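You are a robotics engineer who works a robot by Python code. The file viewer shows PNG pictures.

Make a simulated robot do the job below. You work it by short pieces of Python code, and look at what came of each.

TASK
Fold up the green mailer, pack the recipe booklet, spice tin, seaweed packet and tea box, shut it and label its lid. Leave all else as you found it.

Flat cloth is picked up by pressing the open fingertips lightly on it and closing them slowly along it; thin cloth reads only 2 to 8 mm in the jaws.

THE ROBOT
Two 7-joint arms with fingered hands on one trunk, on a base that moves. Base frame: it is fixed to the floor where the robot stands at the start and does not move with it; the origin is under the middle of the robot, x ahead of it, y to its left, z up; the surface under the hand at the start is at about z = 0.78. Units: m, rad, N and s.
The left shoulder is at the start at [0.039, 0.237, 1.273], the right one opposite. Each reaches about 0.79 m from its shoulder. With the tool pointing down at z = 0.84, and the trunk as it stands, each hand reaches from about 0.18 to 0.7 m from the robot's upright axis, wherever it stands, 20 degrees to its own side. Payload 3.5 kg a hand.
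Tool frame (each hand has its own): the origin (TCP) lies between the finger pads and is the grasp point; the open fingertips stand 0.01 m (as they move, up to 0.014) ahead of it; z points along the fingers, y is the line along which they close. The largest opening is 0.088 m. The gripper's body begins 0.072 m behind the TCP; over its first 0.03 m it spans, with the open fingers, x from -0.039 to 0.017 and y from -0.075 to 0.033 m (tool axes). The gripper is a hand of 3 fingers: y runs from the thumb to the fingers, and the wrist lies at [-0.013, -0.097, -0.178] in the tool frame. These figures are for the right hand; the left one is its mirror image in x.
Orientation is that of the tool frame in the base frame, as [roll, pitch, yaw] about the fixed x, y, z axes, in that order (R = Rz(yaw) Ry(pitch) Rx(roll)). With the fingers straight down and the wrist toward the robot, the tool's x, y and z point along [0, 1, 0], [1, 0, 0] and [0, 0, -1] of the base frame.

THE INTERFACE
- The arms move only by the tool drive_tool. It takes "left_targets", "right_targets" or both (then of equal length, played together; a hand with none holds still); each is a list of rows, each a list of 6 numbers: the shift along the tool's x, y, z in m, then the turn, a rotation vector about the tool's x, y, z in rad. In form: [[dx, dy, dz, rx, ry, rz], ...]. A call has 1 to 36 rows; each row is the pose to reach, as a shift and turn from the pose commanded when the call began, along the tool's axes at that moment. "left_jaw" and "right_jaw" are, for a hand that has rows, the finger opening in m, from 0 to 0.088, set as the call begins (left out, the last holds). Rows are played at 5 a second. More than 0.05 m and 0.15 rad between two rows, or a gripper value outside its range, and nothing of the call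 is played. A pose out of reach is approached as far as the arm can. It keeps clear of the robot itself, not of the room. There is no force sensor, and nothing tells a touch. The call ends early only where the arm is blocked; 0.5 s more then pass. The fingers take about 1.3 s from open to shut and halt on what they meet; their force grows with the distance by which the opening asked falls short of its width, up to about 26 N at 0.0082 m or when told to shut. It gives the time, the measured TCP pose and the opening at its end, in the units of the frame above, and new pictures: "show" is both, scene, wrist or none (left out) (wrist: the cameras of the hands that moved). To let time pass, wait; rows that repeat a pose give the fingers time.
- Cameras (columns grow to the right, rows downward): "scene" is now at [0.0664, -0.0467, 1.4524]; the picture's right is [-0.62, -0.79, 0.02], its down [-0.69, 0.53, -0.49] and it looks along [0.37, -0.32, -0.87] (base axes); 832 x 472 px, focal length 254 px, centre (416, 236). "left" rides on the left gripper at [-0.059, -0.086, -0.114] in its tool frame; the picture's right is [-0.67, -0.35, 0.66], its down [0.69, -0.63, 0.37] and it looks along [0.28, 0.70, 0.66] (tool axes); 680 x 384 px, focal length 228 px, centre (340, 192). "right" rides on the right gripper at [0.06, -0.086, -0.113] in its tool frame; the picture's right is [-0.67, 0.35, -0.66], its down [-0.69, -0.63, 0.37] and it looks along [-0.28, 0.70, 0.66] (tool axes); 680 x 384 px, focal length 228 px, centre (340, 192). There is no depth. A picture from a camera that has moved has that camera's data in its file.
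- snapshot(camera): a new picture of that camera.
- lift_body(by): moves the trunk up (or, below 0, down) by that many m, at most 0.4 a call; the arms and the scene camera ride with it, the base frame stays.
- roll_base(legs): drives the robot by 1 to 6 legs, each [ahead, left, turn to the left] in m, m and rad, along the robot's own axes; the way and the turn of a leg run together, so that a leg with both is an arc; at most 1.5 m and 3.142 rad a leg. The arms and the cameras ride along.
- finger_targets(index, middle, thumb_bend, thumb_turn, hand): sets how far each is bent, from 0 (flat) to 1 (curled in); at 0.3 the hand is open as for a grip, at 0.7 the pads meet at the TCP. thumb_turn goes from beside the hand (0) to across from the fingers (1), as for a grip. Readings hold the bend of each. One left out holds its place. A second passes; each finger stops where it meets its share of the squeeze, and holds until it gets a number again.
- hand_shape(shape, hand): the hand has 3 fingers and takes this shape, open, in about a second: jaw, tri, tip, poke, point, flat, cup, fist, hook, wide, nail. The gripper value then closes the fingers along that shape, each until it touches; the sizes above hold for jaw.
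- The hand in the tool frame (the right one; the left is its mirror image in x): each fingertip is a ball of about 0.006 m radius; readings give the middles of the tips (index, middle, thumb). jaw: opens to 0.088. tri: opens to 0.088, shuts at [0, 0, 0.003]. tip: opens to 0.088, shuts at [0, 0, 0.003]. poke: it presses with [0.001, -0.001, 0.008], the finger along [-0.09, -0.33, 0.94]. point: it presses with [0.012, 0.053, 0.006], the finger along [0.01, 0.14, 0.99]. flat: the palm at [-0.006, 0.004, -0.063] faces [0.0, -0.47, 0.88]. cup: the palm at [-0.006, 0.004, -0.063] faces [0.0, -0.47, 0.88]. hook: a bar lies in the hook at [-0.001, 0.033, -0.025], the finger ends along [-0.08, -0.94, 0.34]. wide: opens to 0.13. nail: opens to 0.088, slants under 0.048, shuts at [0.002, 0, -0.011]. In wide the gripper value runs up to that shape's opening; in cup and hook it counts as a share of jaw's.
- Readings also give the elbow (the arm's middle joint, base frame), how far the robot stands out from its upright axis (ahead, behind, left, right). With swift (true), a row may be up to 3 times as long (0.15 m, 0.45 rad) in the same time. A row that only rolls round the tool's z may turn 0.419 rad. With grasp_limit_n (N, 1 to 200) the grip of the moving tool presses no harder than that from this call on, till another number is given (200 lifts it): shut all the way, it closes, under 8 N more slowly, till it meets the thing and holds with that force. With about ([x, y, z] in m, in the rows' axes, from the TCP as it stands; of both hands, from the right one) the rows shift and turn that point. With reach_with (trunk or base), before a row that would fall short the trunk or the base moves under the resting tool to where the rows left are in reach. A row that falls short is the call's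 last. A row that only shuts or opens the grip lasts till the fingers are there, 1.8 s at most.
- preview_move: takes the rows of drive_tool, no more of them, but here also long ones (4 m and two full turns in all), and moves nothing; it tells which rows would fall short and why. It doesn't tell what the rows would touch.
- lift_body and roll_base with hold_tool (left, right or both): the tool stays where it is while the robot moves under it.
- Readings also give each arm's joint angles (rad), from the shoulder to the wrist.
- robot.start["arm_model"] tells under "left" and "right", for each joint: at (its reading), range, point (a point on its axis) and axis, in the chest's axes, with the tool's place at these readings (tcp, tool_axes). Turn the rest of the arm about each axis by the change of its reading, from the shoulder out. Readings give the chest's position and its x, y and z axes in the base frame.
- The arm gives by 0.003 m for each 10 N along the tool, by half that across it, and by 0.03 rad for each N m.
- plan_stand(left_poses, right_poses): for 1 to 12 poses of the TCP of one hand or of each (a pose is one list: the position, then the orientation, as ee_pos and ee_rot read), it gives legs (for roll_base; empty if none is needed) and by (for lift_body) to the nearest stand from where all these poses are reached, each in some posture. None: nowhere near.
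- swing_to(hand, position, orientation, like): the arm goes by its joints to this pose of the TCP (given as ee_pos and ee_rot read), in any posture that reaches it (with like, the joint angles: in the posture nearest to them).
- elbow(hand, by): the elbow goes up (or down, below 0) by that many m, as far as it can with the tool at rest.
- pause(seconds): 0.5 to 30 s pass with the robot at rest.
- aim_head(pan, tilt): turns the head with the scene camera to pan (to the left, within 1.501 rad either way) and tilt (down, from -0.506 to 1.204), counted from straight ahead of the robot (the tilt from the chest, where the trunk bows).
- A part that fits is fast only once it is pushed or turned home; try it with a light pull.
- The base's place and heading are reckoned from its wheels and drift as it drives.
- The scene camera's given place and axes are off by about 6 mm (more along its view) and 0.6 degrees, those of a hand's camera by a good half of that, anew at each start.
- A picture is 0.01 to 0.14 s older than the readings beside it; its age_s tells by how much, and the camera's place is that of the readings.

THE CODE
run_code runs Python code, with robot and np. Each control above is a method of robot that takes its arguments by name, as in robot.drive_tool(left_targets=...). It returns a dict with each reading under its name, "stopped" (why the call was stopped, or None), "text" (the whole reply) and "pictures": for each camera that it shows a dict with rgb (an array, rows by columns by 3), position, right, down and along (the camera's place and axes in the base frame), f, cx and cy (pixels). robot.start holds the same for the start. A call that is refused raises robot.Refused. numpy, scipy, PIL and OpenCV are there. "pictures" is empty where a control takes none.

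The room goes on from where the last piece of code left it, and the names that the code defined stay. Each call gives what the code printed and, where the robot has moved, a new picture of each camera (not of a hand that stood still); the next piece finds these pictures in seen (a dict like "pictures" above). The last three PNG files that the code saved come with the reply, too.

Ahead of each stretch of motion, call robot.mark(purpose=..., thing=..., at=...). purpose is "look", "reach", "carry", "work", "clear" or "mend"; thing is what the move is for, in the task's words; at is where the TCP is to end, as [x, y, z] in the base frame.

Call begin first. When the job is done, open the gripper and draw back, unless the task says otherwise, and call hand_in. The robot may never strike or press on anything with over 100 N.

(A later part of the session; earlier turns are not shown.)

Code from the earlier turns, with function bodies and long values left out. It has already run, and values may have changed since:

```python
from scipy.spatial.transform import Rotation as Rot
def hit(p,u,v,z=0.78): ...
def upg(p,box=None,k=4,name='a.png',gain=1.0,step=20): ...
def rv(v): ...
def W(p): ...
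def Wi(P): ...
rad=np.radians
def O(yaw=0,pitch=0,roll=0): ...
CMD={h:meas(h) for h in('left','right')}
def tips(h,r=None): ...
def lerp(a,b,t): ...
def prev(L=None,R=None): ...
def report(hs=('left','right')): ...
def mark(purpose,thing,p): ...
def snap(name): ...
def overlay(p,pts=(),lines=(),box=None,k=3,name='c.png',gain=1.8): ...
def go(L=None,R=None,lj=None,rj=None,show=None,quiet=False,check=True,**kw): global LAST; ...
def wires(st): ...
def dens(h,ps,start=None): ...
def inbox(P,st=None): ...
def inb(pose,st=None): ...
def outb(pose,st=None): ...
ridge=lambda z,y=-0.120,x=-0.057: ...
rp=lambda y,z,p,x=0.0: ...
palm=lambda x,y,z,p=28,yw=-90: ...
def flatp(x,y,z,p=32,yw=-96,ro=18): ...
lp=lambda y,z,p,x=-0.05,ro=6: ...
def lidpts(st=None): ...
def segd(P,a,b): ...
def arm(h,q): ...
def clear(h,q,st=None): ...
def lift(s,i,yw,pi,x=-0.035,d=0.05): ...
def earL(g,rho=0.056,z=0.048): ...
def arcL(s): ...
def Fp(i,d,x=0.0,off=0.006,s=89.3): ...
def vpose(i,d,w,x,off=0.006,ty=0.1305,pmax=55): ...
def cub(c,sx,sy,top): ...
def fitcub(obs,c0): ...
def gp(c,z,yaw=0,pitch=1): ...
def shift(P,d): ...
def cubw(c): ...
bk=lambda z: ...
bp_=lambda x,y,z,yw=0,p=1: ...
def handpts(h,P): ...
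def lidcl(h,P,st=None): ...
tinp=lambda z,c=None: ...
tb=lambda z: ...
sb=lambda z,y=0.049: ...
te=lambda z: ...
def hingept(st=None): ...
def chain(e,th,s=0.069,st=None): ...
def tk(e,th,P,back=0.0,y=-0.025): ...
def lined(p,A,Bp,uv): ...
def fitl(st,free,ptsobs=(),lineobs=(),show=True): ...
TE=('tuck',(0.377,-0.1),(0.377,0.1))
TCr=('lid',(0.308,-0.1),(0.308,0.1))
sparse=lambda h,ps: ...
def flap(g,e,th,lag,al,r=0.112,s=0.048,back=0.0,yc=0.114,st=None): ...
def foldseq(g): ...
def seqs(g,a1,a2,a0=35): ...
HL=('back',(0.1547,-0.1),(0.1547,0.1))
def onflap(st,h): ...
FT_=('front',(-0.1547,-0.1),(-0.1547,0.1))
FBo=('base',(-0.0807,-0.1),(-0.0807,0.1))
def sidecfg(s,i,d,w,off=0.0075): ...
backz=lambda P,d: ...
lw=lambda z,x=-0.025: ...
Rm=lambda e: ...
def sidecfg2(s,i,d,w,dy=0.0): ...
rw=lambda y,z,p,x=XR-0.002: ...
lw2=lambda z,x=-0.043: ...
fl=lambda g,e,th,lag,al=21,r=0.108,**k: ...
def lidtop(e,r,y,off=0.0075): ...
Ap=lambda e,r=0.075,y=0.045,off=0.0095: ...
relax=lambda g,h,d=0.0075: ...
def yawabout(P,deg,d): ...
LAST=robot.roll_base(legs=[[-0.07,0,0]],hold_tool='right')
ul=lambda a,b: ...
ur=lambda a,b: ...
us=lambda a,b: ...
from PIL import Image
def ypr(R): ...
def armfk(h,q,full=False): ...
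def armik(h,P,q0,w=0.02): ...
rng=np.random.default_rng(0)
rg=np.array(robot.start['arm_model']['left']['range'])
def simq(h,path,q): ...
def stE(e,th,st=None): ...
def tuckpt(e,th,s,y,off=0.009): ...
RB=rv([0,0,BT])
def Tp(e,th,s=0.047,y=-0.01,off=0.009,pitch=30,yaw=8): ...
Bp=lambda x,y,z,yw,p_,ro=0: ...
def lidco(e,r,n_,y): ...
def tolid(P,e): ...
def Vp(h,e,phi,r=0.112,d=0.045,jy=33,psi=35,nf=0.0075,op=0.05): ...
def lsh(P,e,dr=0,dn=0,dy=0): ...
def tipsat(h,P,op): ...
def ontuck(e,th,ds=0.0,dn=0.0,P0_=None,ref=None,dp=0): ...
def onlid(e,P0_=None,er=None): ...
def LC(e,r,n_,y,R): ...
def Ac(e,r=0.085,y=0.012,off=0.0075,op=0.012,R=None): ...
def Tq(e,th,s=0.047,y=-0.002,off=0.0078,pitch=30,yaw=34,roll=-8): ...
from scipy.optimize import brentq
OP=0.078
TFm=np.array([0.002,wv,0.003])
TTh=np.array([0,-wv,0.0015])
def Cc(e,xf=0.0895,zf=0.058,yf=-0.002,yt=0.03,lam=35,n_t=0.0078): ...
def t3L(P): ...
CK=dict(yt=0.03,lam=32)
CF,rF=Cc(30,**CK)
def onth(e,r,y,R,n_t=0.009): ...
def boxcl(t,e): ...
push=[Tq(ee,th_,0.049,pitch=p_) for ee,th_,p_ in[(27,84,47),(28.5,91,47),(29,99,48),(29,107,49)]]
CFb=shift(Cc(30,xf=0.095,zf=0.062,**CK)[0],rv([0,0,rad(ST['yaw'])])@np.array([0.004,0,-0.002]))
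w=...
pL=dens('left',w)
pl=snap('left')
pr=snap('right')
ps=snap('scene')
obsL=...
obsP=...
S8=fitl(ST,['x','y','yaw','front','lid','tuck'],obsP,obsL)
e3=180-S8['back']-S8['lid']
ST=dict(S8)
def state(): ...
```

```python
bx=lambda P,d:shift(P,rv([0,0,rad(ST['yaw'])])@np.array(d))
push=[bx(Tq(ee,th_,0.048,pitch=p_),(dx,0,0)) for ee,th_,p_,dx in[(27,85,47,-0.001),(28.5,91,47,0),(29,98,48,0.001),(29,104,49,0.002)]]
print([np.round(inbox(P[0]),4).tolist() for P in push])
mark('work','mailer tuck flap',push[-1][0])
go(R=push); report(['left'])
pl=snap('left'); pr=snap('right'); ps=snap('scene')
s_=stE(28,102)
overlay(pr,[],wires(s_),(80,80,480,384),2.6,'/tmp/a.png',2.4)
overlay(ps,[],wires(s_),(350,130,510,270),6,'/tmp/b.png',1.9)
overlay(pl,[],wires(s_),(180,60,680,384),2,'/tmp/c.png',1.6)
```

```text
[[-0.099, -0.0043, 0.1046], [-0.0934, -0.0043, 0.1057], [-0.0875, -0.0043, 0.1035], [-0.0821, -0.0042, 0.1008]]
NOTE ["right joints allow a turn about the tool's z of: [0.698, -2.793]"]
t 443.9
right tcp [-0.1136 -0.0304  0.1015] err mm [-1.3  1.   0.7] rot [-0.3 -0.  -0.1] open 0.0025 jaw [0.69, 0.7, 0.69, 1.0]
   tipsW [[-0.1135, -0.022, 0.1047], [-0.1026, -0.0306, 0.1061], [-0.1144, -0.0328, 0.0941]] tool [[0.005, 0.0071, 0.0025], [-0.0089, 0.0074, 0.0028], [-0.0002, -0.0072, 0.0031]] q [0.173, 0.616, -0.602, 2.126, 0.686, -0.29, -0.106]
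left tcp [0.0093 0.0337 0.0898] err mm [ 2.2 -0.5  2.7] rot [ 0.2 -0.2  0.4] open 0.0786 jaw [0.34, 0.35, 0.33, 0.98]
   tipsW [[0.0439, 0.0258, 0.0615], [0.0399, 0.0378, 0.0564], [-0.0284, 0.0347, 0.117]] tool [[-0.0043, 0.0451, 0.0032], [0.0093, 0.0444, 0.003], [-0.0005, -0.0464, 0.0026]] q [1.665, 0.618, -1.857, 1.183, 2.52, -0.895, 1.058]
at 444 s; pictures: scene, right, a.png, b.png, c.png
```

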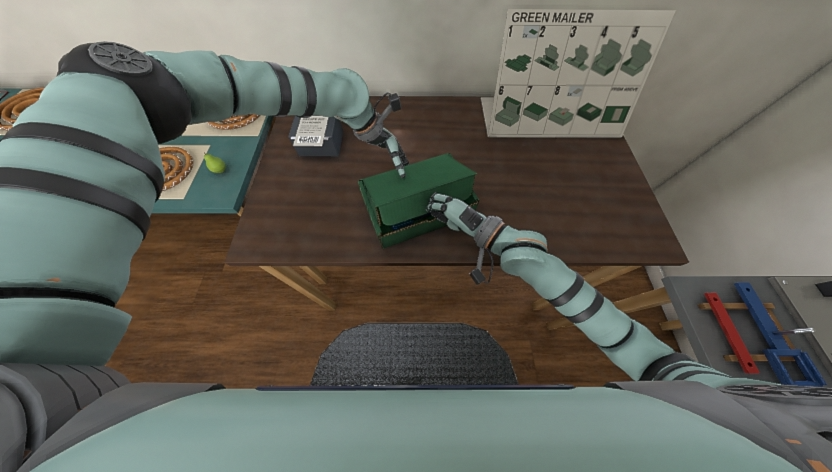

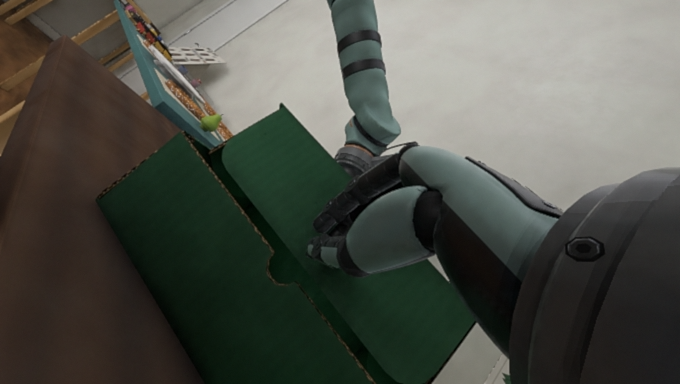

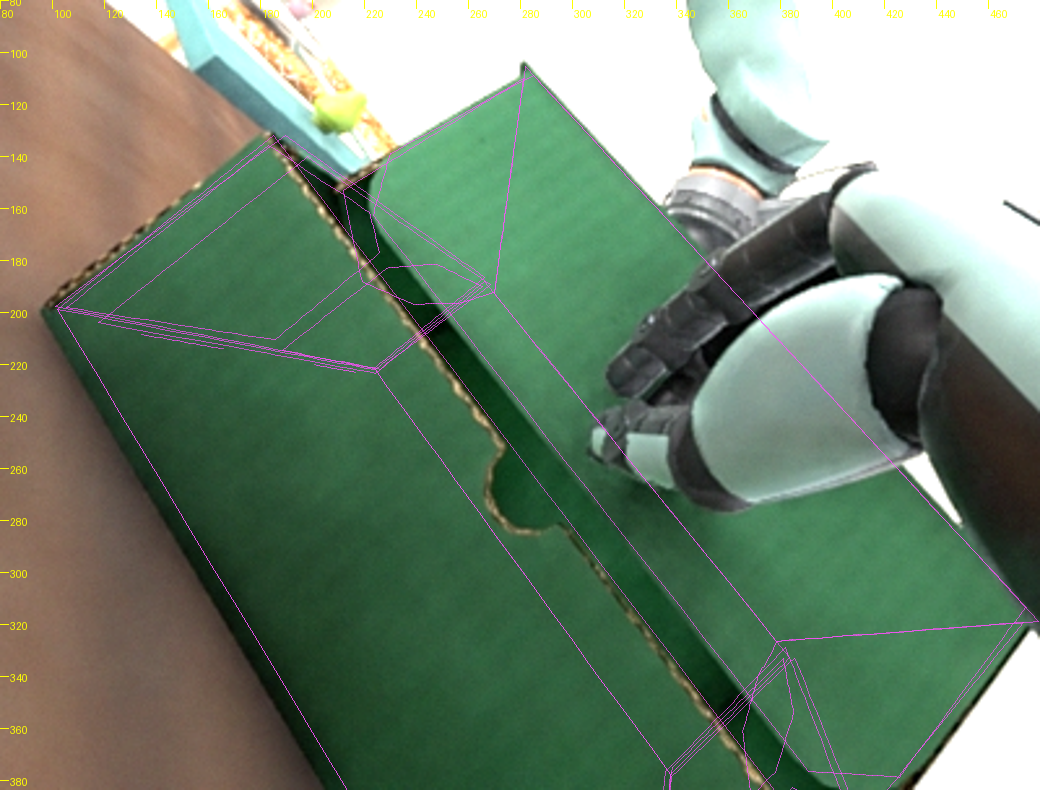

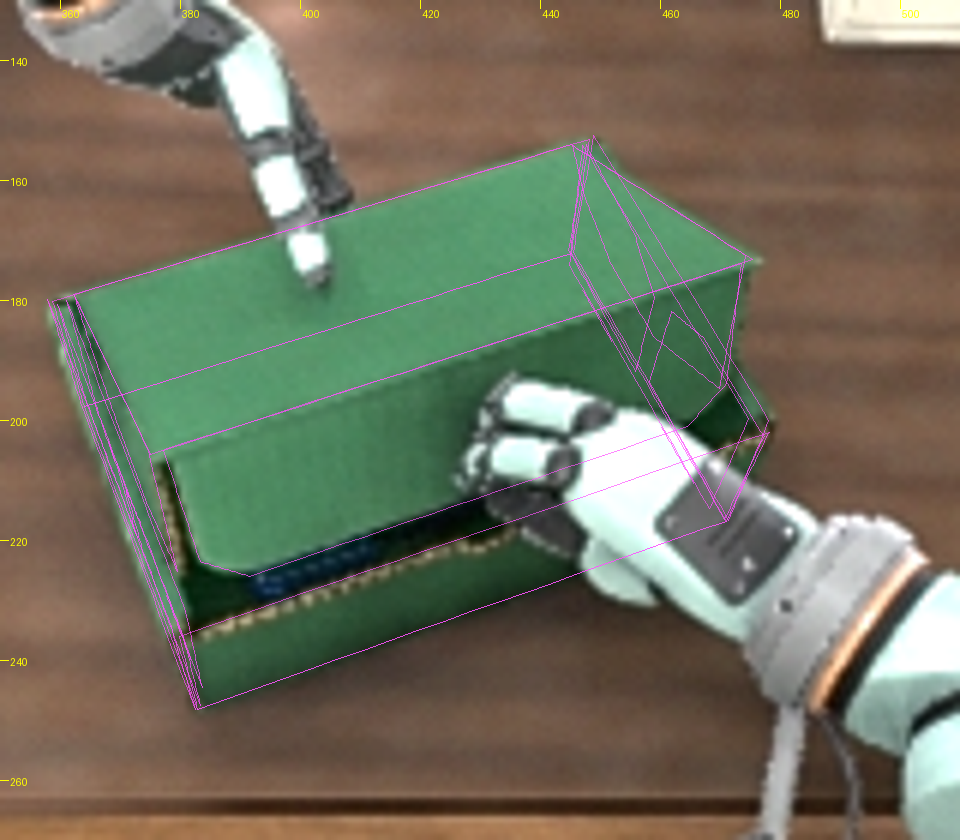

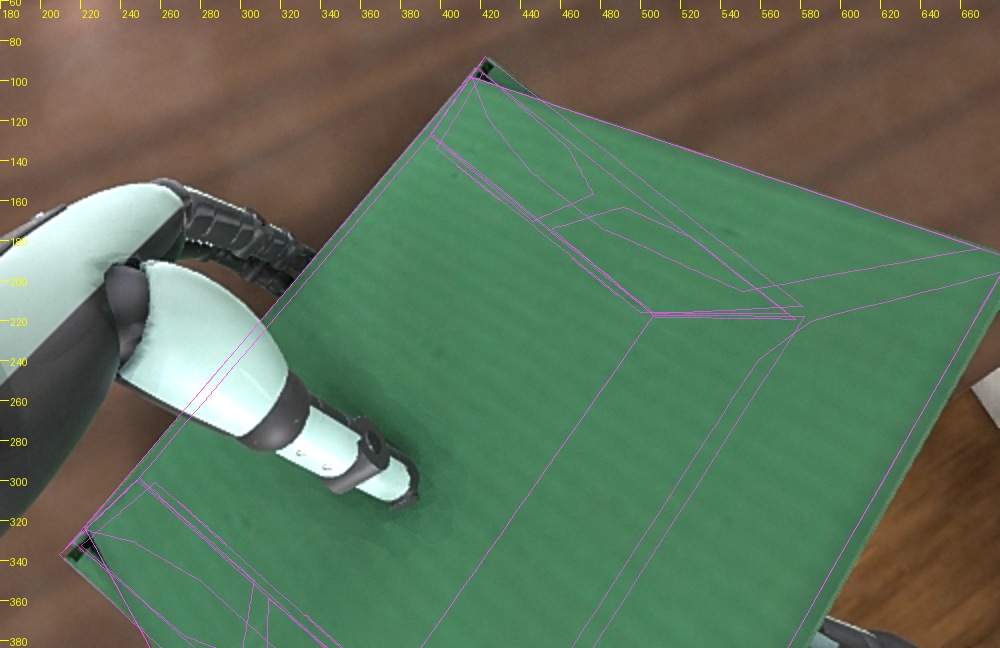

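```python
Lb=inb(CMD['left']); Fp=Lb[0]+Lb[1]@TFm
def Lrot(e,e_ref=30):
    "left clamp turned about the bracing fingertips so that the thumb's lid angle goes from e_ref to e"
    th0=Lb[0]+Lb[1]@TTh; n0=tolid(th0,e_ref)[1]
    f=lambda a:tolid(Fp+rv([0,a,0])@(th0-Fp),e)[1]-n0
    a=brentq(f,-0.8,0.3); Rr=rv([0,a,0]); return outb((Fp+Rr@(Lb[0]-Fp),Rr@Lb[1]))
R0_=CMD['right']
pR=[bx(R0_,(-0.0005,0,-0.005)),bx(R0_,(-0.001,0,-0.0105)),bx(R0_,(-0.002,0,-0.0135)),bx(R0_,(-0.008,0,-0.009)),bx(R0_,(-0.02,0,0.012))]
pL=[Lrot(e_) for e_ in(26,23,20,17,15)]
print([np.round(t3L(P),4).tolist() for P in pL[-1:]],prev(L=pL+[Lrot(5)],R=pR+[pR[-1]]).split('\n')[0])
mark('work','mailer lid',pL[-1][0])
go(L=pL,R=pR)
pl=snap('left'); pr=snap('right'); ps=snap('scene')
s_=stE(17,97)
overlay(pr,[],wires(s_),(60,80,480,384),2.5,'/tmp/a.png',2.4)
overlay(ps,[],wires(s_),(350,130,510,270),6,'/tmp/b.png',1.9)
```

```text
[[[0.0815, -0.0093, 0.0589], [0.084, 0.0034, 0.0535], [0.0087, 0.0274, 0.0983]]] every row is in reach
NOTE ["left joints allow a turn about the tool's z of: [1.571, -1.396]", "right joints allow a turn about the tool's z of: [0.698, -2.793]"]
t 445.4
left tcp [0.0011 0.031  0.0837] err mm [-0.  -0.8  4.3] rot [-0.2  0.7  0.2] open 0.0782 jaw [0.36, 0.35, 0.34, 0.97]
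   tipsW [[0.0381, 0.0249, 0.0635], [0.0378, 0.0374, 0.0575], [-0.0435, 0.0302, 0.1057]] tool [[-0.0043, 0.0422, 0.0034], [0.0093, 0.0444, 0.003], [-0.0011, -0.0497, 0.0013]] q [1.822, 0.618, -2.068, 1.415, 2.185, -0.557, 1.26]
right tcp [-0.1312 -0.0376  0.1128] err mm [-0.3  1.3 -0. ] rot [-0.1  0.   0.1] open 0.003 jaw [0.69, 0.66, 0.69, 1.0]
   tipsW [[-0.1311, -0.0292, 0.1161], [-0.1185, -0.0365, 0.1187], [-0.132, -0.04, 0.1054]] tool [[0.005, 0.0071, 0.0025], [-0.0096, 0.0097, 0.0035], [-0.0002, -0.0072, 0.0031]] q [0.117, 0.637, -0.576, 2.204, 0.681, -0.321, -0.086]
at 445 s; pictures: scene, right, left, a.png, b.png
```

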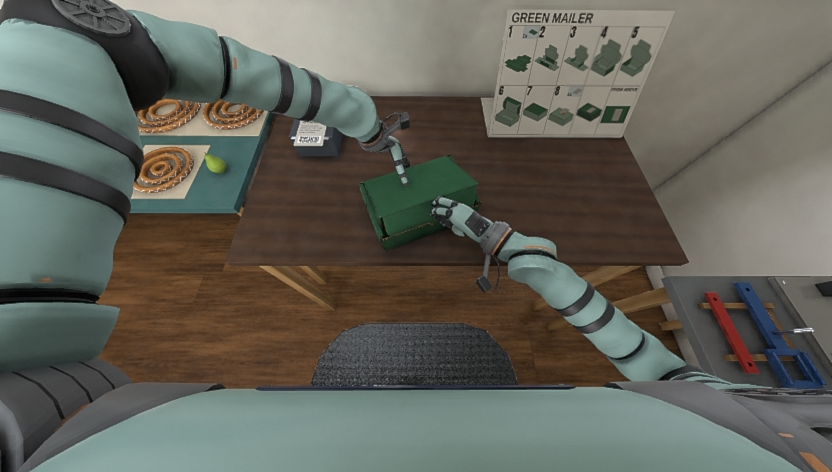

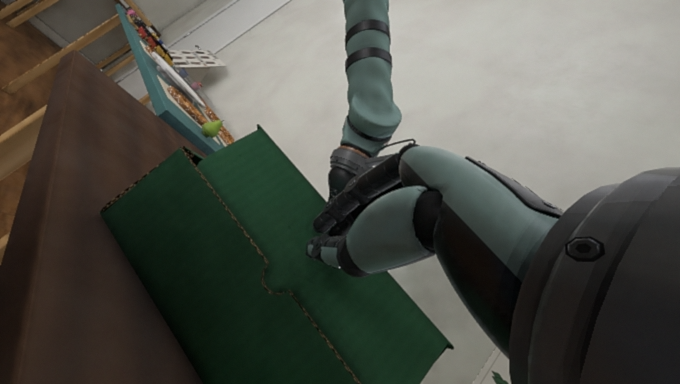

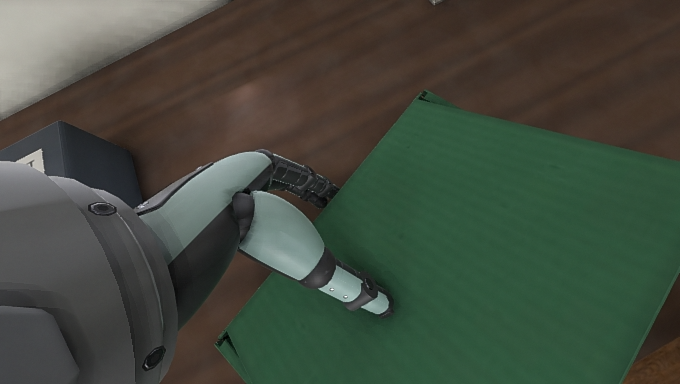

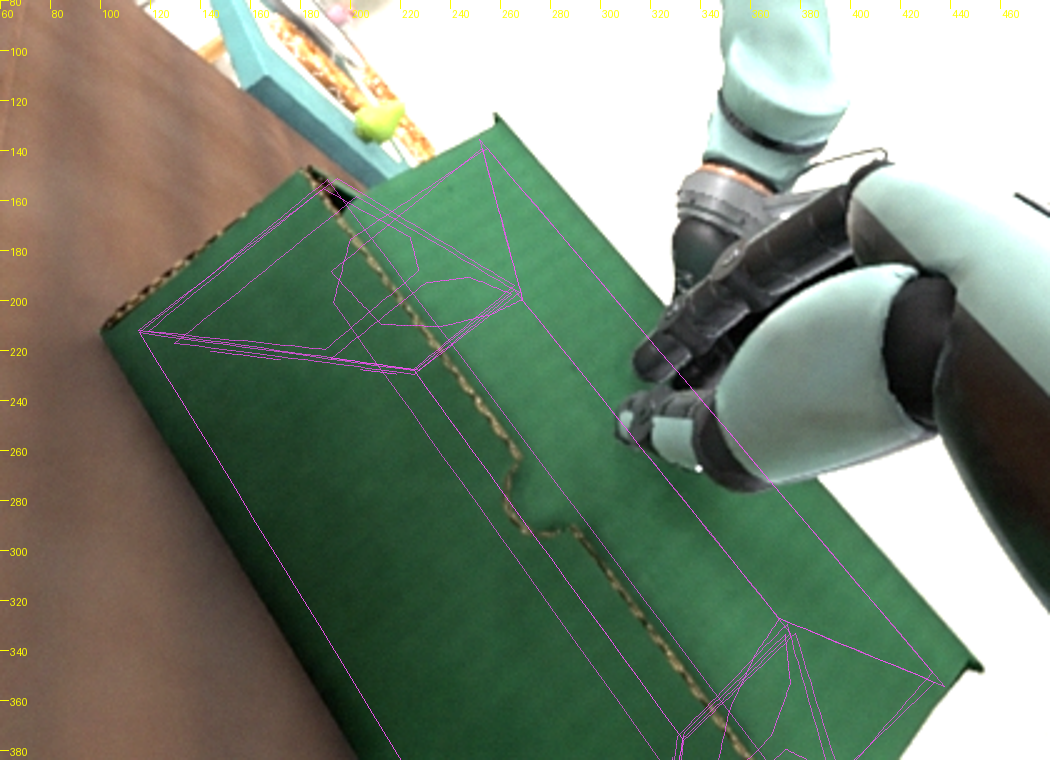

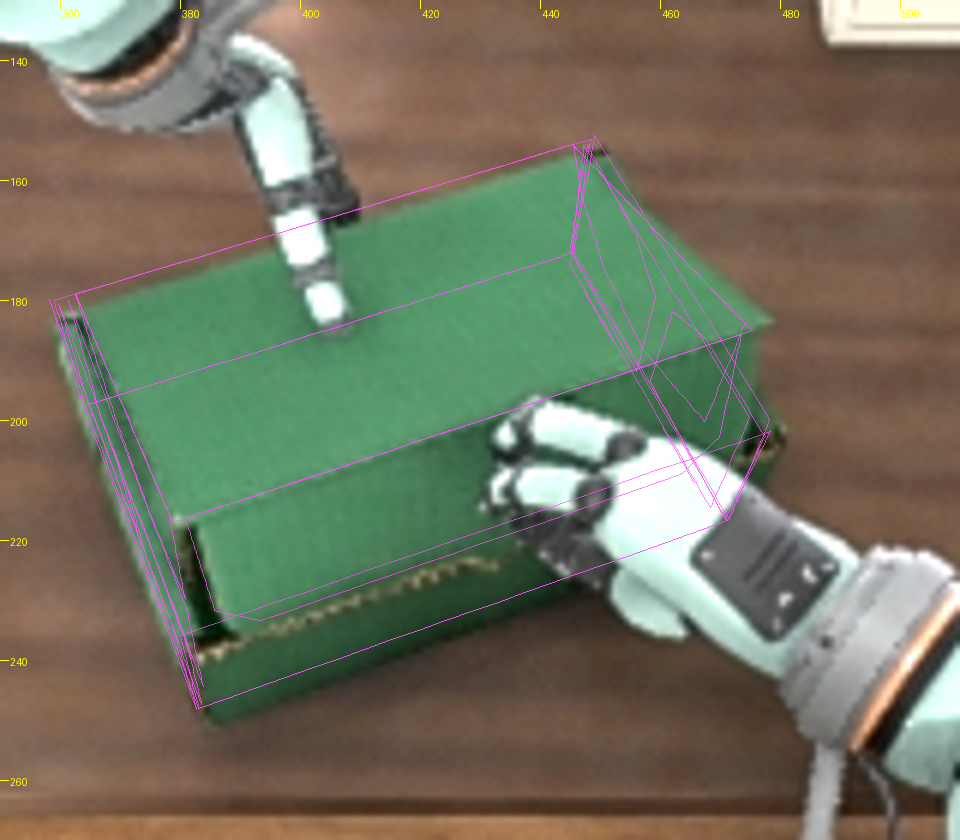

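```python
obsL=[(pr,(240,226),*FT_),(pr,(340,356),*FT_),(pr,(192,366),*FBo),(pl,(360,165),*HL),(pl,(260,286),*HL),(pl,(650,332),*TCr)]
obsP=[(pr,(101.2,213.2),'base',-0.0822,0.123),(pr,(182.8,147.2),'front',-0.1547,0.1215),(pr,(258.8,125.2),'lid',0.308,0.1135),(pr,(453.2,347.2),'lid',0.308,-0.1135),(ps,(378.7,216.3),'lid',0.308,0.1135),(ps,(478.3,183),'lid',0.308,-0.1135),(ps,(450.3,154.5),'back',0.1547,-0.1215),(ps,(359.2,183),'back',0.1547,0.1215),(ps,(385.5,250.8),'base',-0.0822,0.123)]
ST=fitl(stE(20,97),['x','y','yaw','front','lid'],obsP,obsL); state(); e4=180-ST['back']-ST['lid']
def Pl(e,r=0.134,y=-0.004,off=0.0075,R=None):
    R=O(30,6,0) if R is None else R
    n_=np.array([np.sin(rad(e)),0,np.cos(rad(e))]); t3=tipsat('right',(np.zeros(3),R),0.003); m=t3.mean(0)
    p=lidco(e,r,off,y)-m; p+=n_*(m@n_-(t3@n_).min()); return outb((p,R))
C0=CMD['right']; T1=Pl(e4,off=0.012)
w=[(bx(C0,(0.002,0,0.028))[0],lerp(C0,T1,0.35)[1]),(bx(Pl(e4,r=0.15,off=0.022),(0,0,0))[0],lerp(C0,T1,0.75)[1]),T1]
pa=dens('right',w); pb=[Pl(e_) for e_ in(e4-3,12,7,3,0,-1.8)]
sF=stE(e4,97); LP=lidpts(sF)
for P in pa+pb:
    dl=min(np.linalg.norm(a_-b_)-ra-rb for a_,ra in handpts('right',P) for b_,rb in handpts('left',CMD['left']))
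    print(np.round(inbox(P[0]),3),np.round([tolid(t,e4)[:2] for t in inbox(tipsat('right',P,0.003))[1:]],3).tolist(),round(dl,3))
print(prev(R=pa+pb).split('\n')[0])
Image.fromarray(ps['rgb'][90:180,270:370]).resize((1000,900),Image.BICUBIC).save('/tmp/a.png')
```

```text
{'x': -0.0451, 'y': -0.0005, 'yaw': 22.3164, 'front': 85.7596, 'lid': 68.3988} res [ 0.5 -2.4 -0.3  0.5  1.1  0.3  0.5  0.5  0.3 -0.1 -0.2 -0.2 -0.5  0.7  1.  -0.2 -1.1  0.9 -1.1  0.8 -4.8  3.4  2.9 -0.5]
e 21.5 tip [-0.0794  0.0633] front top X -0.0862
left [[0.0866, -0.008, 0.0635], [0.0911, 0.0036, 0.0575], [0.0132, 0.0279, 0.1057]] [0.0742 0.0048 0.0279]
right tips s,off [[0.0206, 0.0238, 0.0062], [0.0158, 0.0159, -0.0055], [0.0322, 0.026, -0.0035]] [[-0.0904, 0.0062, 0.1161], [-0.0815, -0.0055, 0.1187], [-0.0954, -0.0035, 0.1054]]
[-0.093 -0.003  0.127] [[0.171, -0.007], [0.181, -0.023]] 0.094
[-0.092 -0.003  0.141] [[0.175, 0.005], [0.186, -0.009]] 0.083
[-0.079 -0.003  0.146] [[0.164, 0.014], [0.176, 0.001]] 0.066
[-0.066 -0.004  0.152] [[0.153, 0.023], [0.167, 0.011]] 0.05
[-0.053 -0.004  0.157] [[0.143, 0.032], [0.157, 0.021]] 0.034
[-0.047 -0.004  0.149] [[0.135, 0.026], [0.15, 0.017]] 0.034
[-0.041 -0.004  0.142] [[0.126, 0.02], [0.143, 0.012]] 0.027
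[-0.046 -0.004  0.131] [[0.127, 0.008], [0.143, 0.0]] 0.036
[-0.052 -0.004  0.115] [[0.126, -0.008], [0.143, -0.016]] 0.046
[-0.055 -0.004  0.103] [[0.125, -0.02], [0.141, -0.029]] 0.05
[-0.056 -0.004  0.093] [[0.122, -0.03], [0.139, -0.038]] 0.054
[-0.057 -0.004  0.086] [[0.12, -0.037], [0.137, -0.046]] 0.057
[-0.057 -0.004  0.081] [[0.119, -0.042], [0.135, -0.05]] 0.059
every row is in reach
at 445 s; pictures: scene, a.png
```

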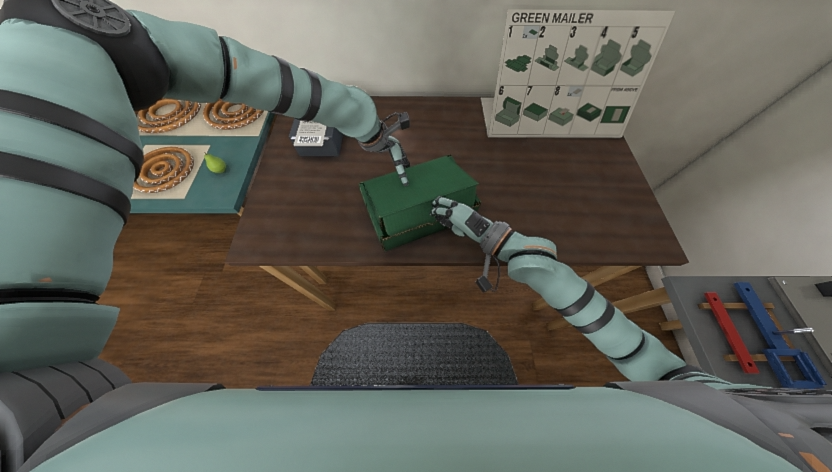

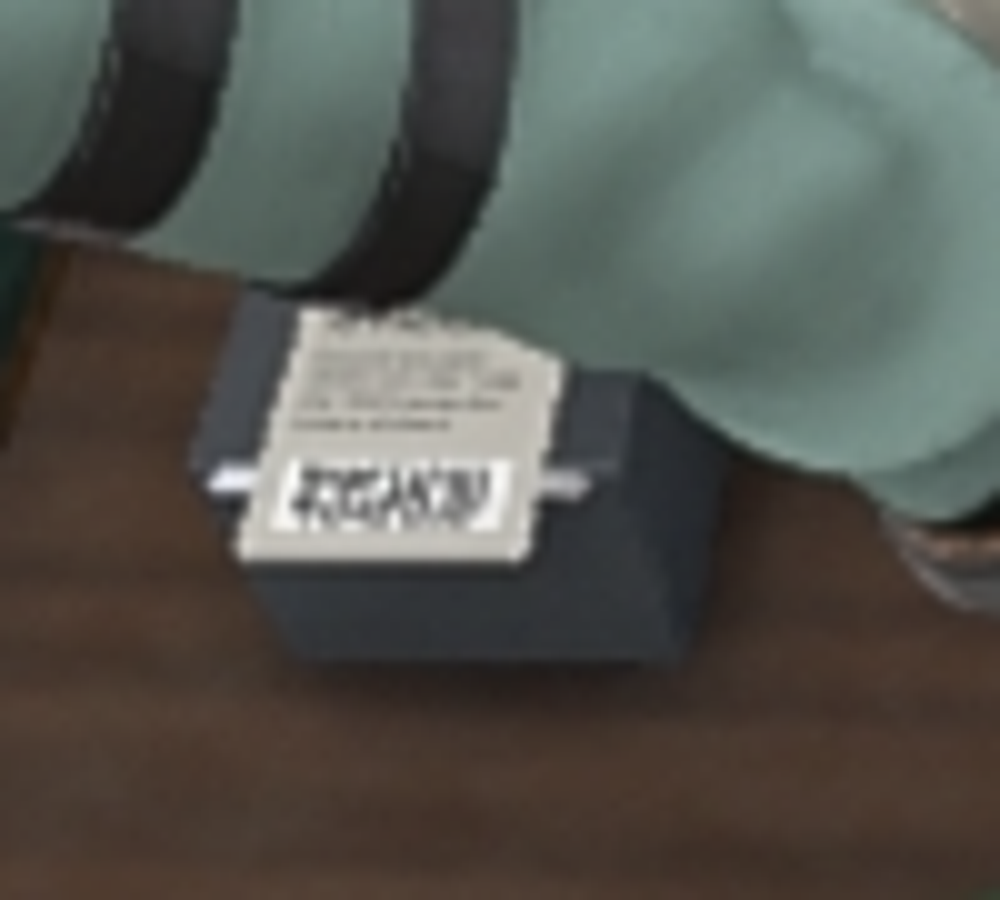

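```python
ps_lab=ps
def hW(p,u,v,z):
    return hit(p,u,v,z) if abs(p['position'][2])<0.75 else Wi(hit(p,u,v,W([0,0,z])[2]))
print(ps['position'])
for uv in[(293.6,146.0),(322.4,146.1),(300,120.8)]: print('label',np.round(hW(ps,*uv,0.072),4))
for uv in[(291,138.3),(329,138.5)]: print('bar',np.round(hW(ps,*uv,0.069),4))
for uv in[(300,155.8),(337.5,156.2)]: print('foot',np.round(hW(ps,*uv,-0.0025),4))
qL=np.array(LAST['left_joint angles'])
for nm,P in [('grasp',(np.array([0.121,0.293,0.072]),O(0,60,0))),('pre',(np.array([0.055,0.29,0.10]),O(0,56,0)))]+[(f'place{yw}',outb((np.array([-0.04,0,0.12]),O(yw,65,0)))) for yw in(0,-12,-25)]:
    sols=[]
    for i in range(14):
        q0=qL if i==0 else rg[:,0]+rng.random(7)*(rg[:,1]-rg[:,0])
        q_,er,ea=armik('left',P,q0,0.005)
        if er<0.002 and ea<0.02: sols.append(q_)
    print(nm)
    for q_ in sorted(sols,key=lambda z:np.abs(z-qL).sum())[:6]: print('  ',np.round(q_,2),np.round(armfk('left',q_,True)[1][3],2))
```

```text
[-0.4121  0.0086  0.5701]
label [0.1061 0.3326 0.072 ]
label [0.1065 0.2561 0.072 ]
label [0.2037 0.3359 0.072 ]
bar [0.1378 0.348  0.069 ]
bar [0.1381 0.2443 0.069 ]
foot [ 0.1438  0.3533 -0.0025]
foot [ 0.1433  0.241  -0.0025]
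grasp
   [ 1.16  0.89 -1.82  1.33  1.92  1.39 -0.93] [-0.24  0.42  0.29]
   [ 1.17  0.89 -1.83  1.33 -0.43 -1.39  3.  ] [-0.24  0.42  0.29]
   [ 1.17  0.89 -1.83  1.33 -0.43 -1.39  3.  ] [-0.24  0.42  0.29]
   [ 1.17  0.89 -1.83  1.33 -0.43 -1.39  3.  ] [-0.24  0.42  0.29]
   [ 0.51  0.63 -0.56  1.32 -1.3  -0.6   2.36] [-0.34  0.4   0.15]
   [ 1.52  0.65 -2.54  1.32  0.13 -1.71 -2.79] [-0.18  0.34  0.34]
pre
   [ 1.33  1.06 -2.04  1.75 -0.22 -1.61  3.  ] [-0.24  0.45  0.35]
   [ 0.87  1.11 -1.4   1.75  1.92  1.28 -1.25] [-0.3   0.48  0.28]
   [ 0.22  0.46 -0.19  1.72 -0.75 -0.36  1.37] [-0.42  0.37  0.11]
   [ 0.79  1.09 -1.27  1.75  1.92  1.21 -1.28] [-0.32  0.48  0.27]
   [ 0.2   0.29 -0.03  1.72 -0.36 -0.23  0.75] [-0.43  0.33  0.09]
   [ 0.2   0.29 -0.03  1.72 -0.35 -0.23  0.74] [-0.43  0.33  0.09]
place0
   [ 1.94 -0.37 -2.4   1.46  2.26 -2.81 -2.17] [-0.25  0.03  0.37]
   [ 0.55 -0.05 -1.15  1.48 -0.73 -2.08  2.14] [-0.36  0.19  0.11]
   [ 0.31 -0.19 -0.93  1.48 -1.23 -1.67  1.95] [-0.42  0.16  0.09]
   [ 0.05 -0.4  -0.71  1.46 -1.75 -1.28  1.92] [-0.49  0.11  0.1 ]
   [ 0.63 -0.02 -1.22  1.49  1.01  2.21 -2.47] [-0.34  0.2   0.11]
   [ 0.17 -0.3  -0.81  1.47  0.8   1.45 -2.07] [-0.46  0.14  0.09]
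place-12
   [ 1.94 -0.3  -2.42  1.63  2.09 -2.86 -2.06] [-0.24  0.05  0.38]
   [ 2.03 -0.4  -2.49  1.63  1.98 -2.56 -2.23] [-0.26  0.02  0.39]
   [ 0.95  0.19 -1.56  1.66  0.07 -2.54  2.67] [-0.25  0.24  0.17]
   [ 0.86  0.18 -1.48  1.66 -0.16 -2.38  2.49] [-0.27  0.24  0.15]
   [ 0.09 -0.2  -0.8   1.64 -1.57 -1.12  1.8 ] [-0.48  0.17  0.08]
   [ 0.55  0.11 -1.21  1.66  1.19  1.87 -2.27] [-0.35  0.24  0.1 ]
place-25
   [ 1.22  0.29 -1.85  1.8   0.37 -2.61  3.  ] [-0.2   0.25  0.24]
   [ 1.08  0.32 -1.72  1.8   0.04 -2.38  2.7 ] [-0.23  0.27  0.21]
   [ 0.75  0.32 -1.41  1.8  -0.53 -1.9   2.22] [-0.29  0.29  0.14]
   [ 0.57  0.27 -1.24  1.8  -0.79 -1.63  2.02] [-0.34  0.29  0.11]
   [ 0.44  0.21 -1.12  1.79 -0.96 -1.44  1.91] [-0.38  0.28  0.09]
   [-0.02 -0.16 -0.71  1.77 -1.71 -0.68  1.72] [-0.51  0.18  0.08]
at 445 s; pictures: none, as the robot has not moved
```

```python
def bpose(P): return [float(x) for x in np.r_[W(P[0]),Rot.from_matrix(RB@P[1]).as_euler('xyz')]]
pin=outb((np.array([0.05,0,0.085]),O(65,10,0)))
for yw in(0,-12,-20):
    G=(np.array([0.119,0.294,0.072]),O(yw,60,0)); Pp=outb((np.array([-0.04,0,0.12]),O(yw,65,0)))
    for nm,L_ in(('place',[Pp]),('both',[G,Pp])):
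        try:
            r=robot.plan_stand(left_poses=[bpose(P) for P in L_],right_poses=[bpose(pin)]); print(yw,nm,r['text'][:200])
        except Exception as ex: print(yw,nm,'X',ex)
print(LAST['stands out'],LAST['robot x, y, heading'])
C=CMD['left']; 
for yw in(0,-12):
    PRE=(np.array([0.062,0.294+0.057*np.tan(rad(-yw)),0.098]),O(yw,57,0)); G=(np.array([0.119,0.294,0.072]),O(yw,60,0)); Pp=outb((np.array([-0.04,0,0.12]),O(yw,65,0)))
    w=[bx(C,(0.012,0.005,0.045)),(np.array([0.02,0.13,0.17]),lerp(C,PRE,0.4)[1]),(np.array([0.035,0.26,0.14]),lerp(C,PRE,0.85)[1]),PRE,G]
    p_=dens('left',w); p2_=dens('left',[shift(G,(-0.04,0,0.04)),(np.array([-0.03,0.15,0.16]),lerp(G,Pp,0.5)[1]),shift(Pp,(0,0,0.03)),Pp],start=G)
    print(yw,len(p_),len(p2_),prev(L=p_+p2_).split('\n')[0])
    print(np.round(simq('left',p_+p2_,qL)[[len(p_)//2,len(p_)-1,-1]],2))
```

```text
0 place legs: []
by: -0.1
0 both legs: []
by: -0.1
-12 place legs: []
by: -0.1
-12 both legs: []
by: -0.1
-20 place legs: []
by: -0.1
-20 both legs: []
by: -0.1
[0.604, 0.248, 0.357, 0.48] [-0.1604, -0.2679, -0.109]
0 15 11 left hand would fall short: row 25, 26 (row 25: the arm would meet the other arm; short by 0.012 m and 0.017 rad; the last pose is in reach with the trunk moved by 0.05 m; with reach_with the robot looks for a place from which the rows are in reach)
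[[ 1.78  1.1  -2.03  2.05  0.47 -1.09  2.57  0.    0.  ]
 [ 1.16  0.9  -1.83  1.34 -0.43 -1.39  3.    0.    0.  ]
 [ 0.81  0.04 -1.38  1.49 -0.09 -2.57  2.56  0.    0.  ]]
-12 15 11 every row is in reach
[[ 1.64  1.19 -1.88  2.03  0.32 -0.89  2.4   0.    0.  ]
 [ 0.89  0.94 -1.37  1.26 -1.08 -0.96  3.    0.    0.  ]
 [ 0.65  0.14 -1.29  1.66 -0.59 -2.02  2.17  0.    0.  ]]
at 445 s; pictures: scene
```

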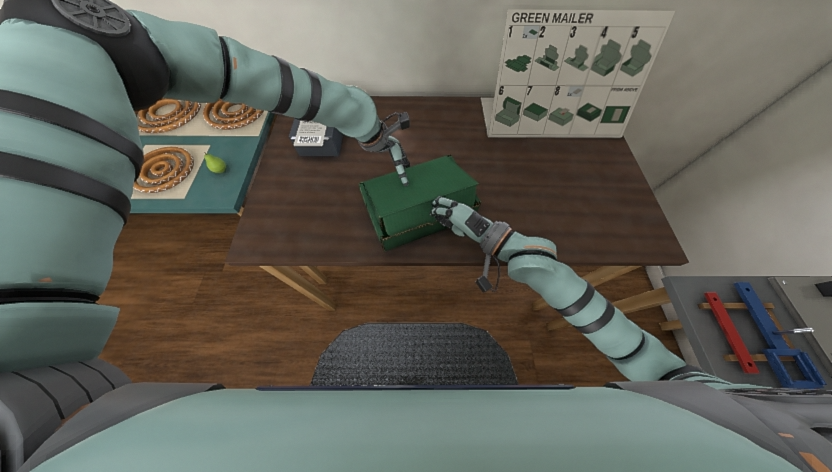

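```python
pb=[Pl(e_) for e_ in(e4-4,12,7,3,0,-2.5)]
C=CMD['left']; Lup=bx(C,(0.014,0.008,0.047))
pL=[C]*(len(pa)+3)+[lerp(C,Lup,0.25),lerp(C,Lup,0.6),Lup]
mark('work','mailer lid',pb[-1][0])
go(L=pL,R=pa+pb)
pl=snap('left'); pr=snap('right'); ps=snap('scene')
print(np.round(inbox(tips('right')),4).tolist())
s_=stE(0,90)
overlay(pr,[],wires(s_),(60,40,500,384),2.3,'/tmp/a.png',2.0)
overlay(pl,[],wires(s_),(180,40,680,384),2,'/tmp/b.png',1.6)
```

```text
NOTE ["left joints allow a turn about the tool's z of: [1.745, -1.396]", "right joints allow a turn about the tool's z of: [1.396, -2.443]"]
t 448.4
left tcp [0.0107 0.0444 0.1285] err mm [-0.4 -0.1  2.1] rot [-0.2 -0.2  0.1] open 0.0769 jaw [0.35, 0.35, 0.36, 0.98]
   tipsW [[0.0488, 0.0373, 0.1082], [0.0477, 0.0508, 0.1029], [-0.0311, 0.0447, 0.147]] tool [[-0.0052, 0.0433, 0.004], [0.0093, 0.0444, 0.003], [0.0003, -0.0456, 0.0019]] q [1.881, 0.702, -2.028, 1.456, 2.229, -0.644, 1.248]
right tcp [-0.0962 -0.0238  0.0809] err mm [-0.1  2.4  1.4] rot [-0.2 -0.2 -0.1] open 0.0046 jaw [0.69, 0.68, 0.68, 1.0]
   tipsW [[-0.0957, -0.015, 0.0791], [-0.0842, -0.0228, 0.0781], [-0.101, -0.0297, 0.0781]] tool [[0.005, 0.0071, 0.0025], [-0.0089, 0.0078, 0.0037], [0.0002, -0.0078, 0.002]] q [0.63, 0.55, -0.667, 2.046, 1.105, -1.457, 0.586]
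[[-0.0523, 0.0059, 0.0791], [-0.0446, -0.0058, 0.0781], [-0.0628, -0.0057, 0.0781]]
at 448 s; pictures: scene, right, left, a.png, b.png
```

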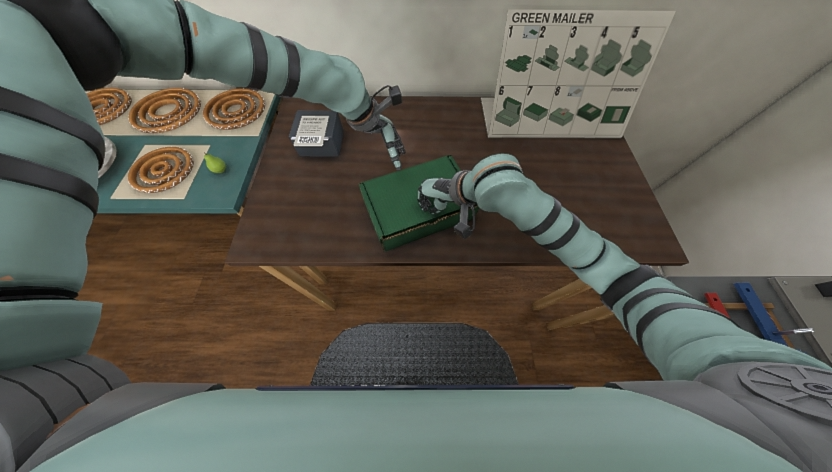

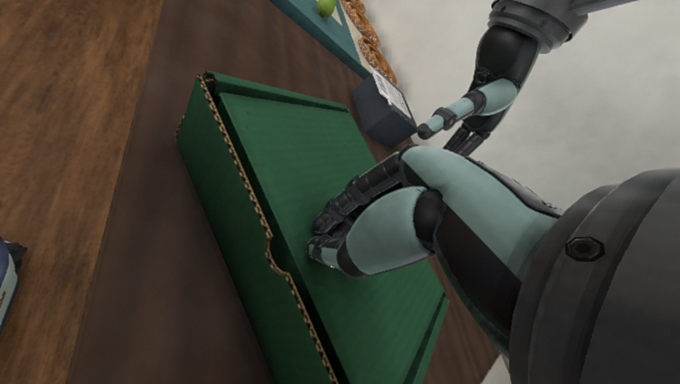

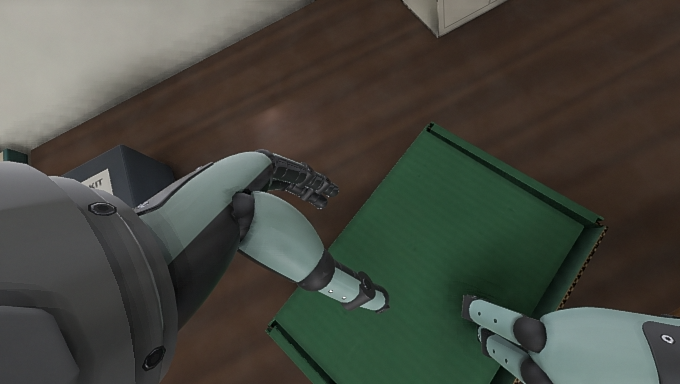

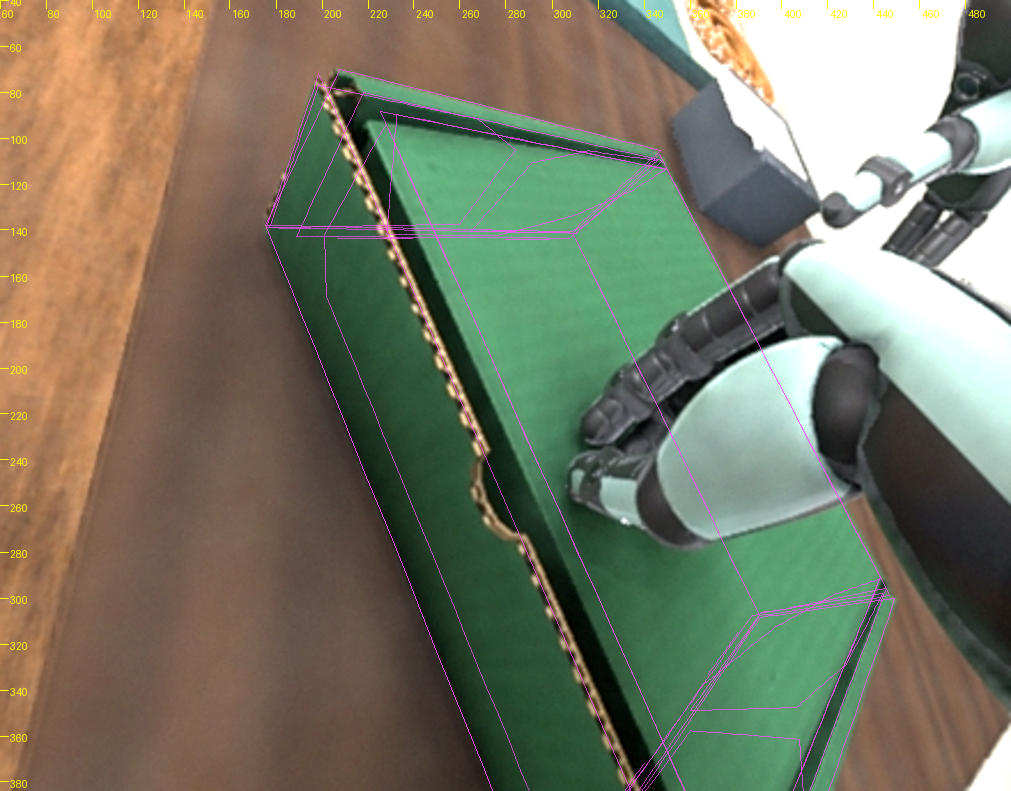

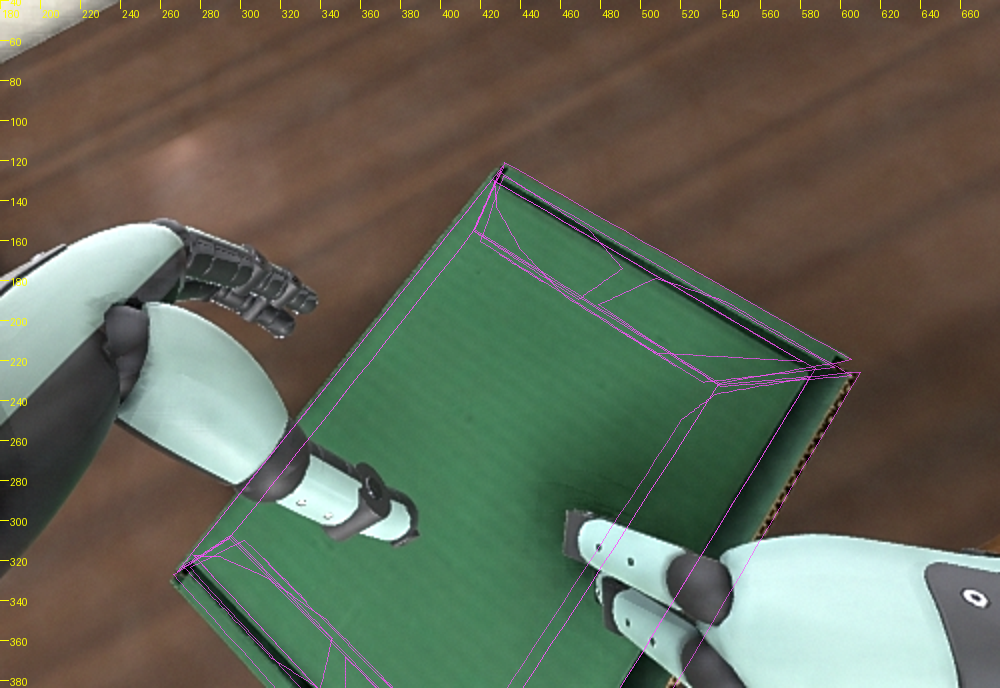

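```python
C=CMD['left']; yw=-6
PRE=(np.array([0.066,0.294+0.053*np.tan(rad(-yw)),0.092]),O(yw,59,0)); G=(np.array([0.119,0.294,0.072]),O(yw,60,0))
w=[(np.array([0.015,0.13,0.165]),lerp(C,PRE,0.38)[1]),(np.array([0.035,0.26,0.135]),lerp(C,PRE,0.85)[1]),PRE]
pL=dens('left',w)
CR=CMD['right']; WAIT=outb((np.array([0.035,-0.095,0.145]),O(58,8,8)))
pR=dens('right',[bx(CR,(0,0,0.012)),(bx(CR,(0.01,-0.015,0.05))[0],lerp(CR,WAIT,0.25)[1]),WAIT])
n_=len(pL); pR=pR+[pR[-1]]*(n_-len(pR))
print(n_,prev(L=pL+[G],R=pR+[pR[-1]]).split('\n')[0])
for P,Q in zip(pL,pR):
    hp_=handpts('left',P)
    print(np.round(P[0],3),'low',round(min(p_[2]-r_ for p_,r_ in hp_),3),'wrist',np.round(hp_[2][0],2),'cam',np.round(hp_[0][0],2),round(min(np.linalg.norm(a_-b_)-ra-rb for a_,ra in hp_ for b_,rb in handpts('right',Q)),3))
print([np.round(np.r_[p_,r_],3).tolist() for p_,r_ in handpts('left',G)])
```

```text
13 every row is in reach
[0.012 0.062 0.134] low 0.128 wrist [-0.03  0.14  0.32] cam [-0.03  0.05  0.28] 0.099
[0.013 0.079 0.142] low 0.141 wrist [-0.05  0.16  0.32] cam [-0.04  0.06  0.29] 0.09
[0.013 0.096 0.15 ] low 0.154 wrist [-0.07  0.17  0.32] cam [-0.06  0.08  0.29] 0.104
[0.014 0.113 0.157] low 0.167 wrist [-0.08  0.18  0.32] cam [-0.07  0.09  0.28] 0.131
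[0.015 0.13  0.165] low 0.179 wrist [-0.1   0.19  0.32] cam [-0.08  0.1   0.28] 0.153
[0.018 0.152 0.16 ] low 0.178 wrist [-0.12  0.21  0.3 ] cam [-0.09  0.12  0.26] 0.173
[0.022 0.173 0.155] low 0.177 wrist [-0.13  0.23  0.28] cam [-0.1   0.14  0.24] 0.194
[0.025 0.195 0.15 ] low 0.167 wrist [-0.14  0.24  0.26] cam [-0.11  0.16  0.22] 0.209
[0.028 0.217 0.145] low 0.155 wrist [-0.15  0.26  0.24] cam [-0.11  0.18  0.2 ] 0.223
[0.032 0.238 0.14 ] low 0.142 wrist [-0.15  0.28  0.21] cam [-0.11  0.2   0.18] 0.239
[0.035 0.26  0.135] low 0.129 wrist [-0.16  0.3   0.19] cam [-0.11  0.22  0.15] 0.257
[0.05  0.28  0.114] low 0.092 wrist [-0.15  0.32  0.14] cam [-0.1   0.24  0.12] 0.272
[0.066 0.3   0.092] low 0.051 wrist [-0.13  0.33  0.1 ] cam [-0.08  0.25  0.08] 0.293
[[-0.027, 0.249, 0.054, 0.024], [-0.05, 0.277, 0.064, 0.015], [-0.081, 0.328, 0.077, 0.05], [-0.017, 0.319, 0.083, 0.04], [0.036, 0.309, 0.097, 0.028], [0.077, 0.298, 0.119, 0.02], [0.047, 0.302, 0.067, 0.018], [0.117, 0.294, 0.119, 0.014]]
at 448 s; pictures: scene
```

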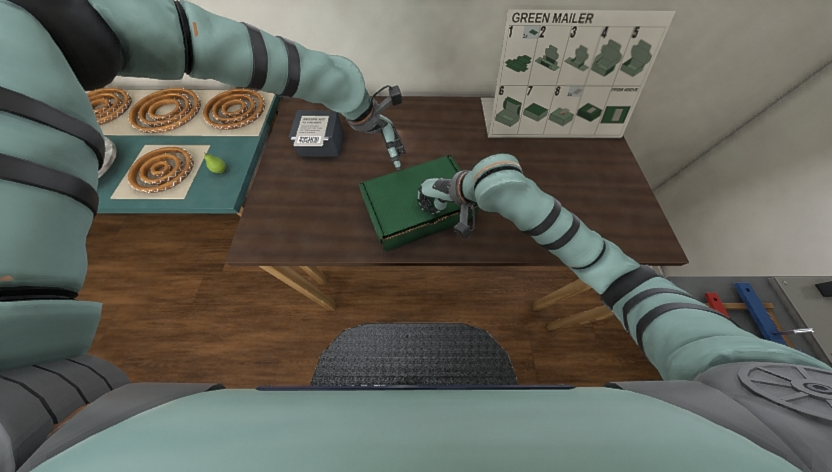

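```python
ps_lab=snap('scene'); pr_lab=snap('right')
mark('reach','label',PRE[0])
go(L=pL,R=pR,lj=0.03)
print('elbow',Wi(np.array(LAST['left_elbow'])))
pl=snap('left'); pr=snap('right'); ps=snap('scene')
upg(ps_lab,(280,100,350,165),14,'/tmp/a.png',1.0,10)
upg(pl,(150,60,480,384),3,'/tmp/b.png',1.2,20)
```

```text
NOTE ["left joints allow a turn about the tool's z of: [2.618, -2.793]", "right joints allow a turn about the tool's z of: [2.443, -0.873]"]
t 452.1
left tcp [0.0662 0.3003 0.0925] err mm [0.2 0.7 0.5] rot [-0.1 -0.2 -0.1] open 0.0276 jaw [0.56, 0.56, 0.58, 1.0]
   tipsW [[0.0793, 0.2939, 0.1081], [0.0814, 0.3082, 0.1078], [0.058, 0.3004, 0.0735]] tool [[-0.0049, 0.0204, 0.0038], [0.0095, 0.0204, 0.0044], [-0.0007, -0.0205, 0.0027]] q [1.004, 1.122, -1.618, 1.641, -0.658, -1.293, 2.878]
right tcp [ 0.0235 -0.0734  0.1452] err mm [0.2 1.8 0.2] rot [-0.   0.1 -0.1] open 0.0029 jaw [0.69, 0.68, 0.69, 1.0]
   tipsW [[0.0195, -0.0653, 0.1444], [0.0331, -0.0665, 0.1414], [0.0206, -0.0819, 0.1414]] tool [[0.005, 0.0071, 0.0025], [-0.0089, 0.0078, 0.0037], [0.001, -0.0093, 0.0027]] q [1.037, 0.553, -0.503, 1.25, 2.049, -1.672, -0.278]
elbow [-0.2883  0.4739  0.3014]
at 452 s; pictures: scene, right, left, a.png, b.png
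```

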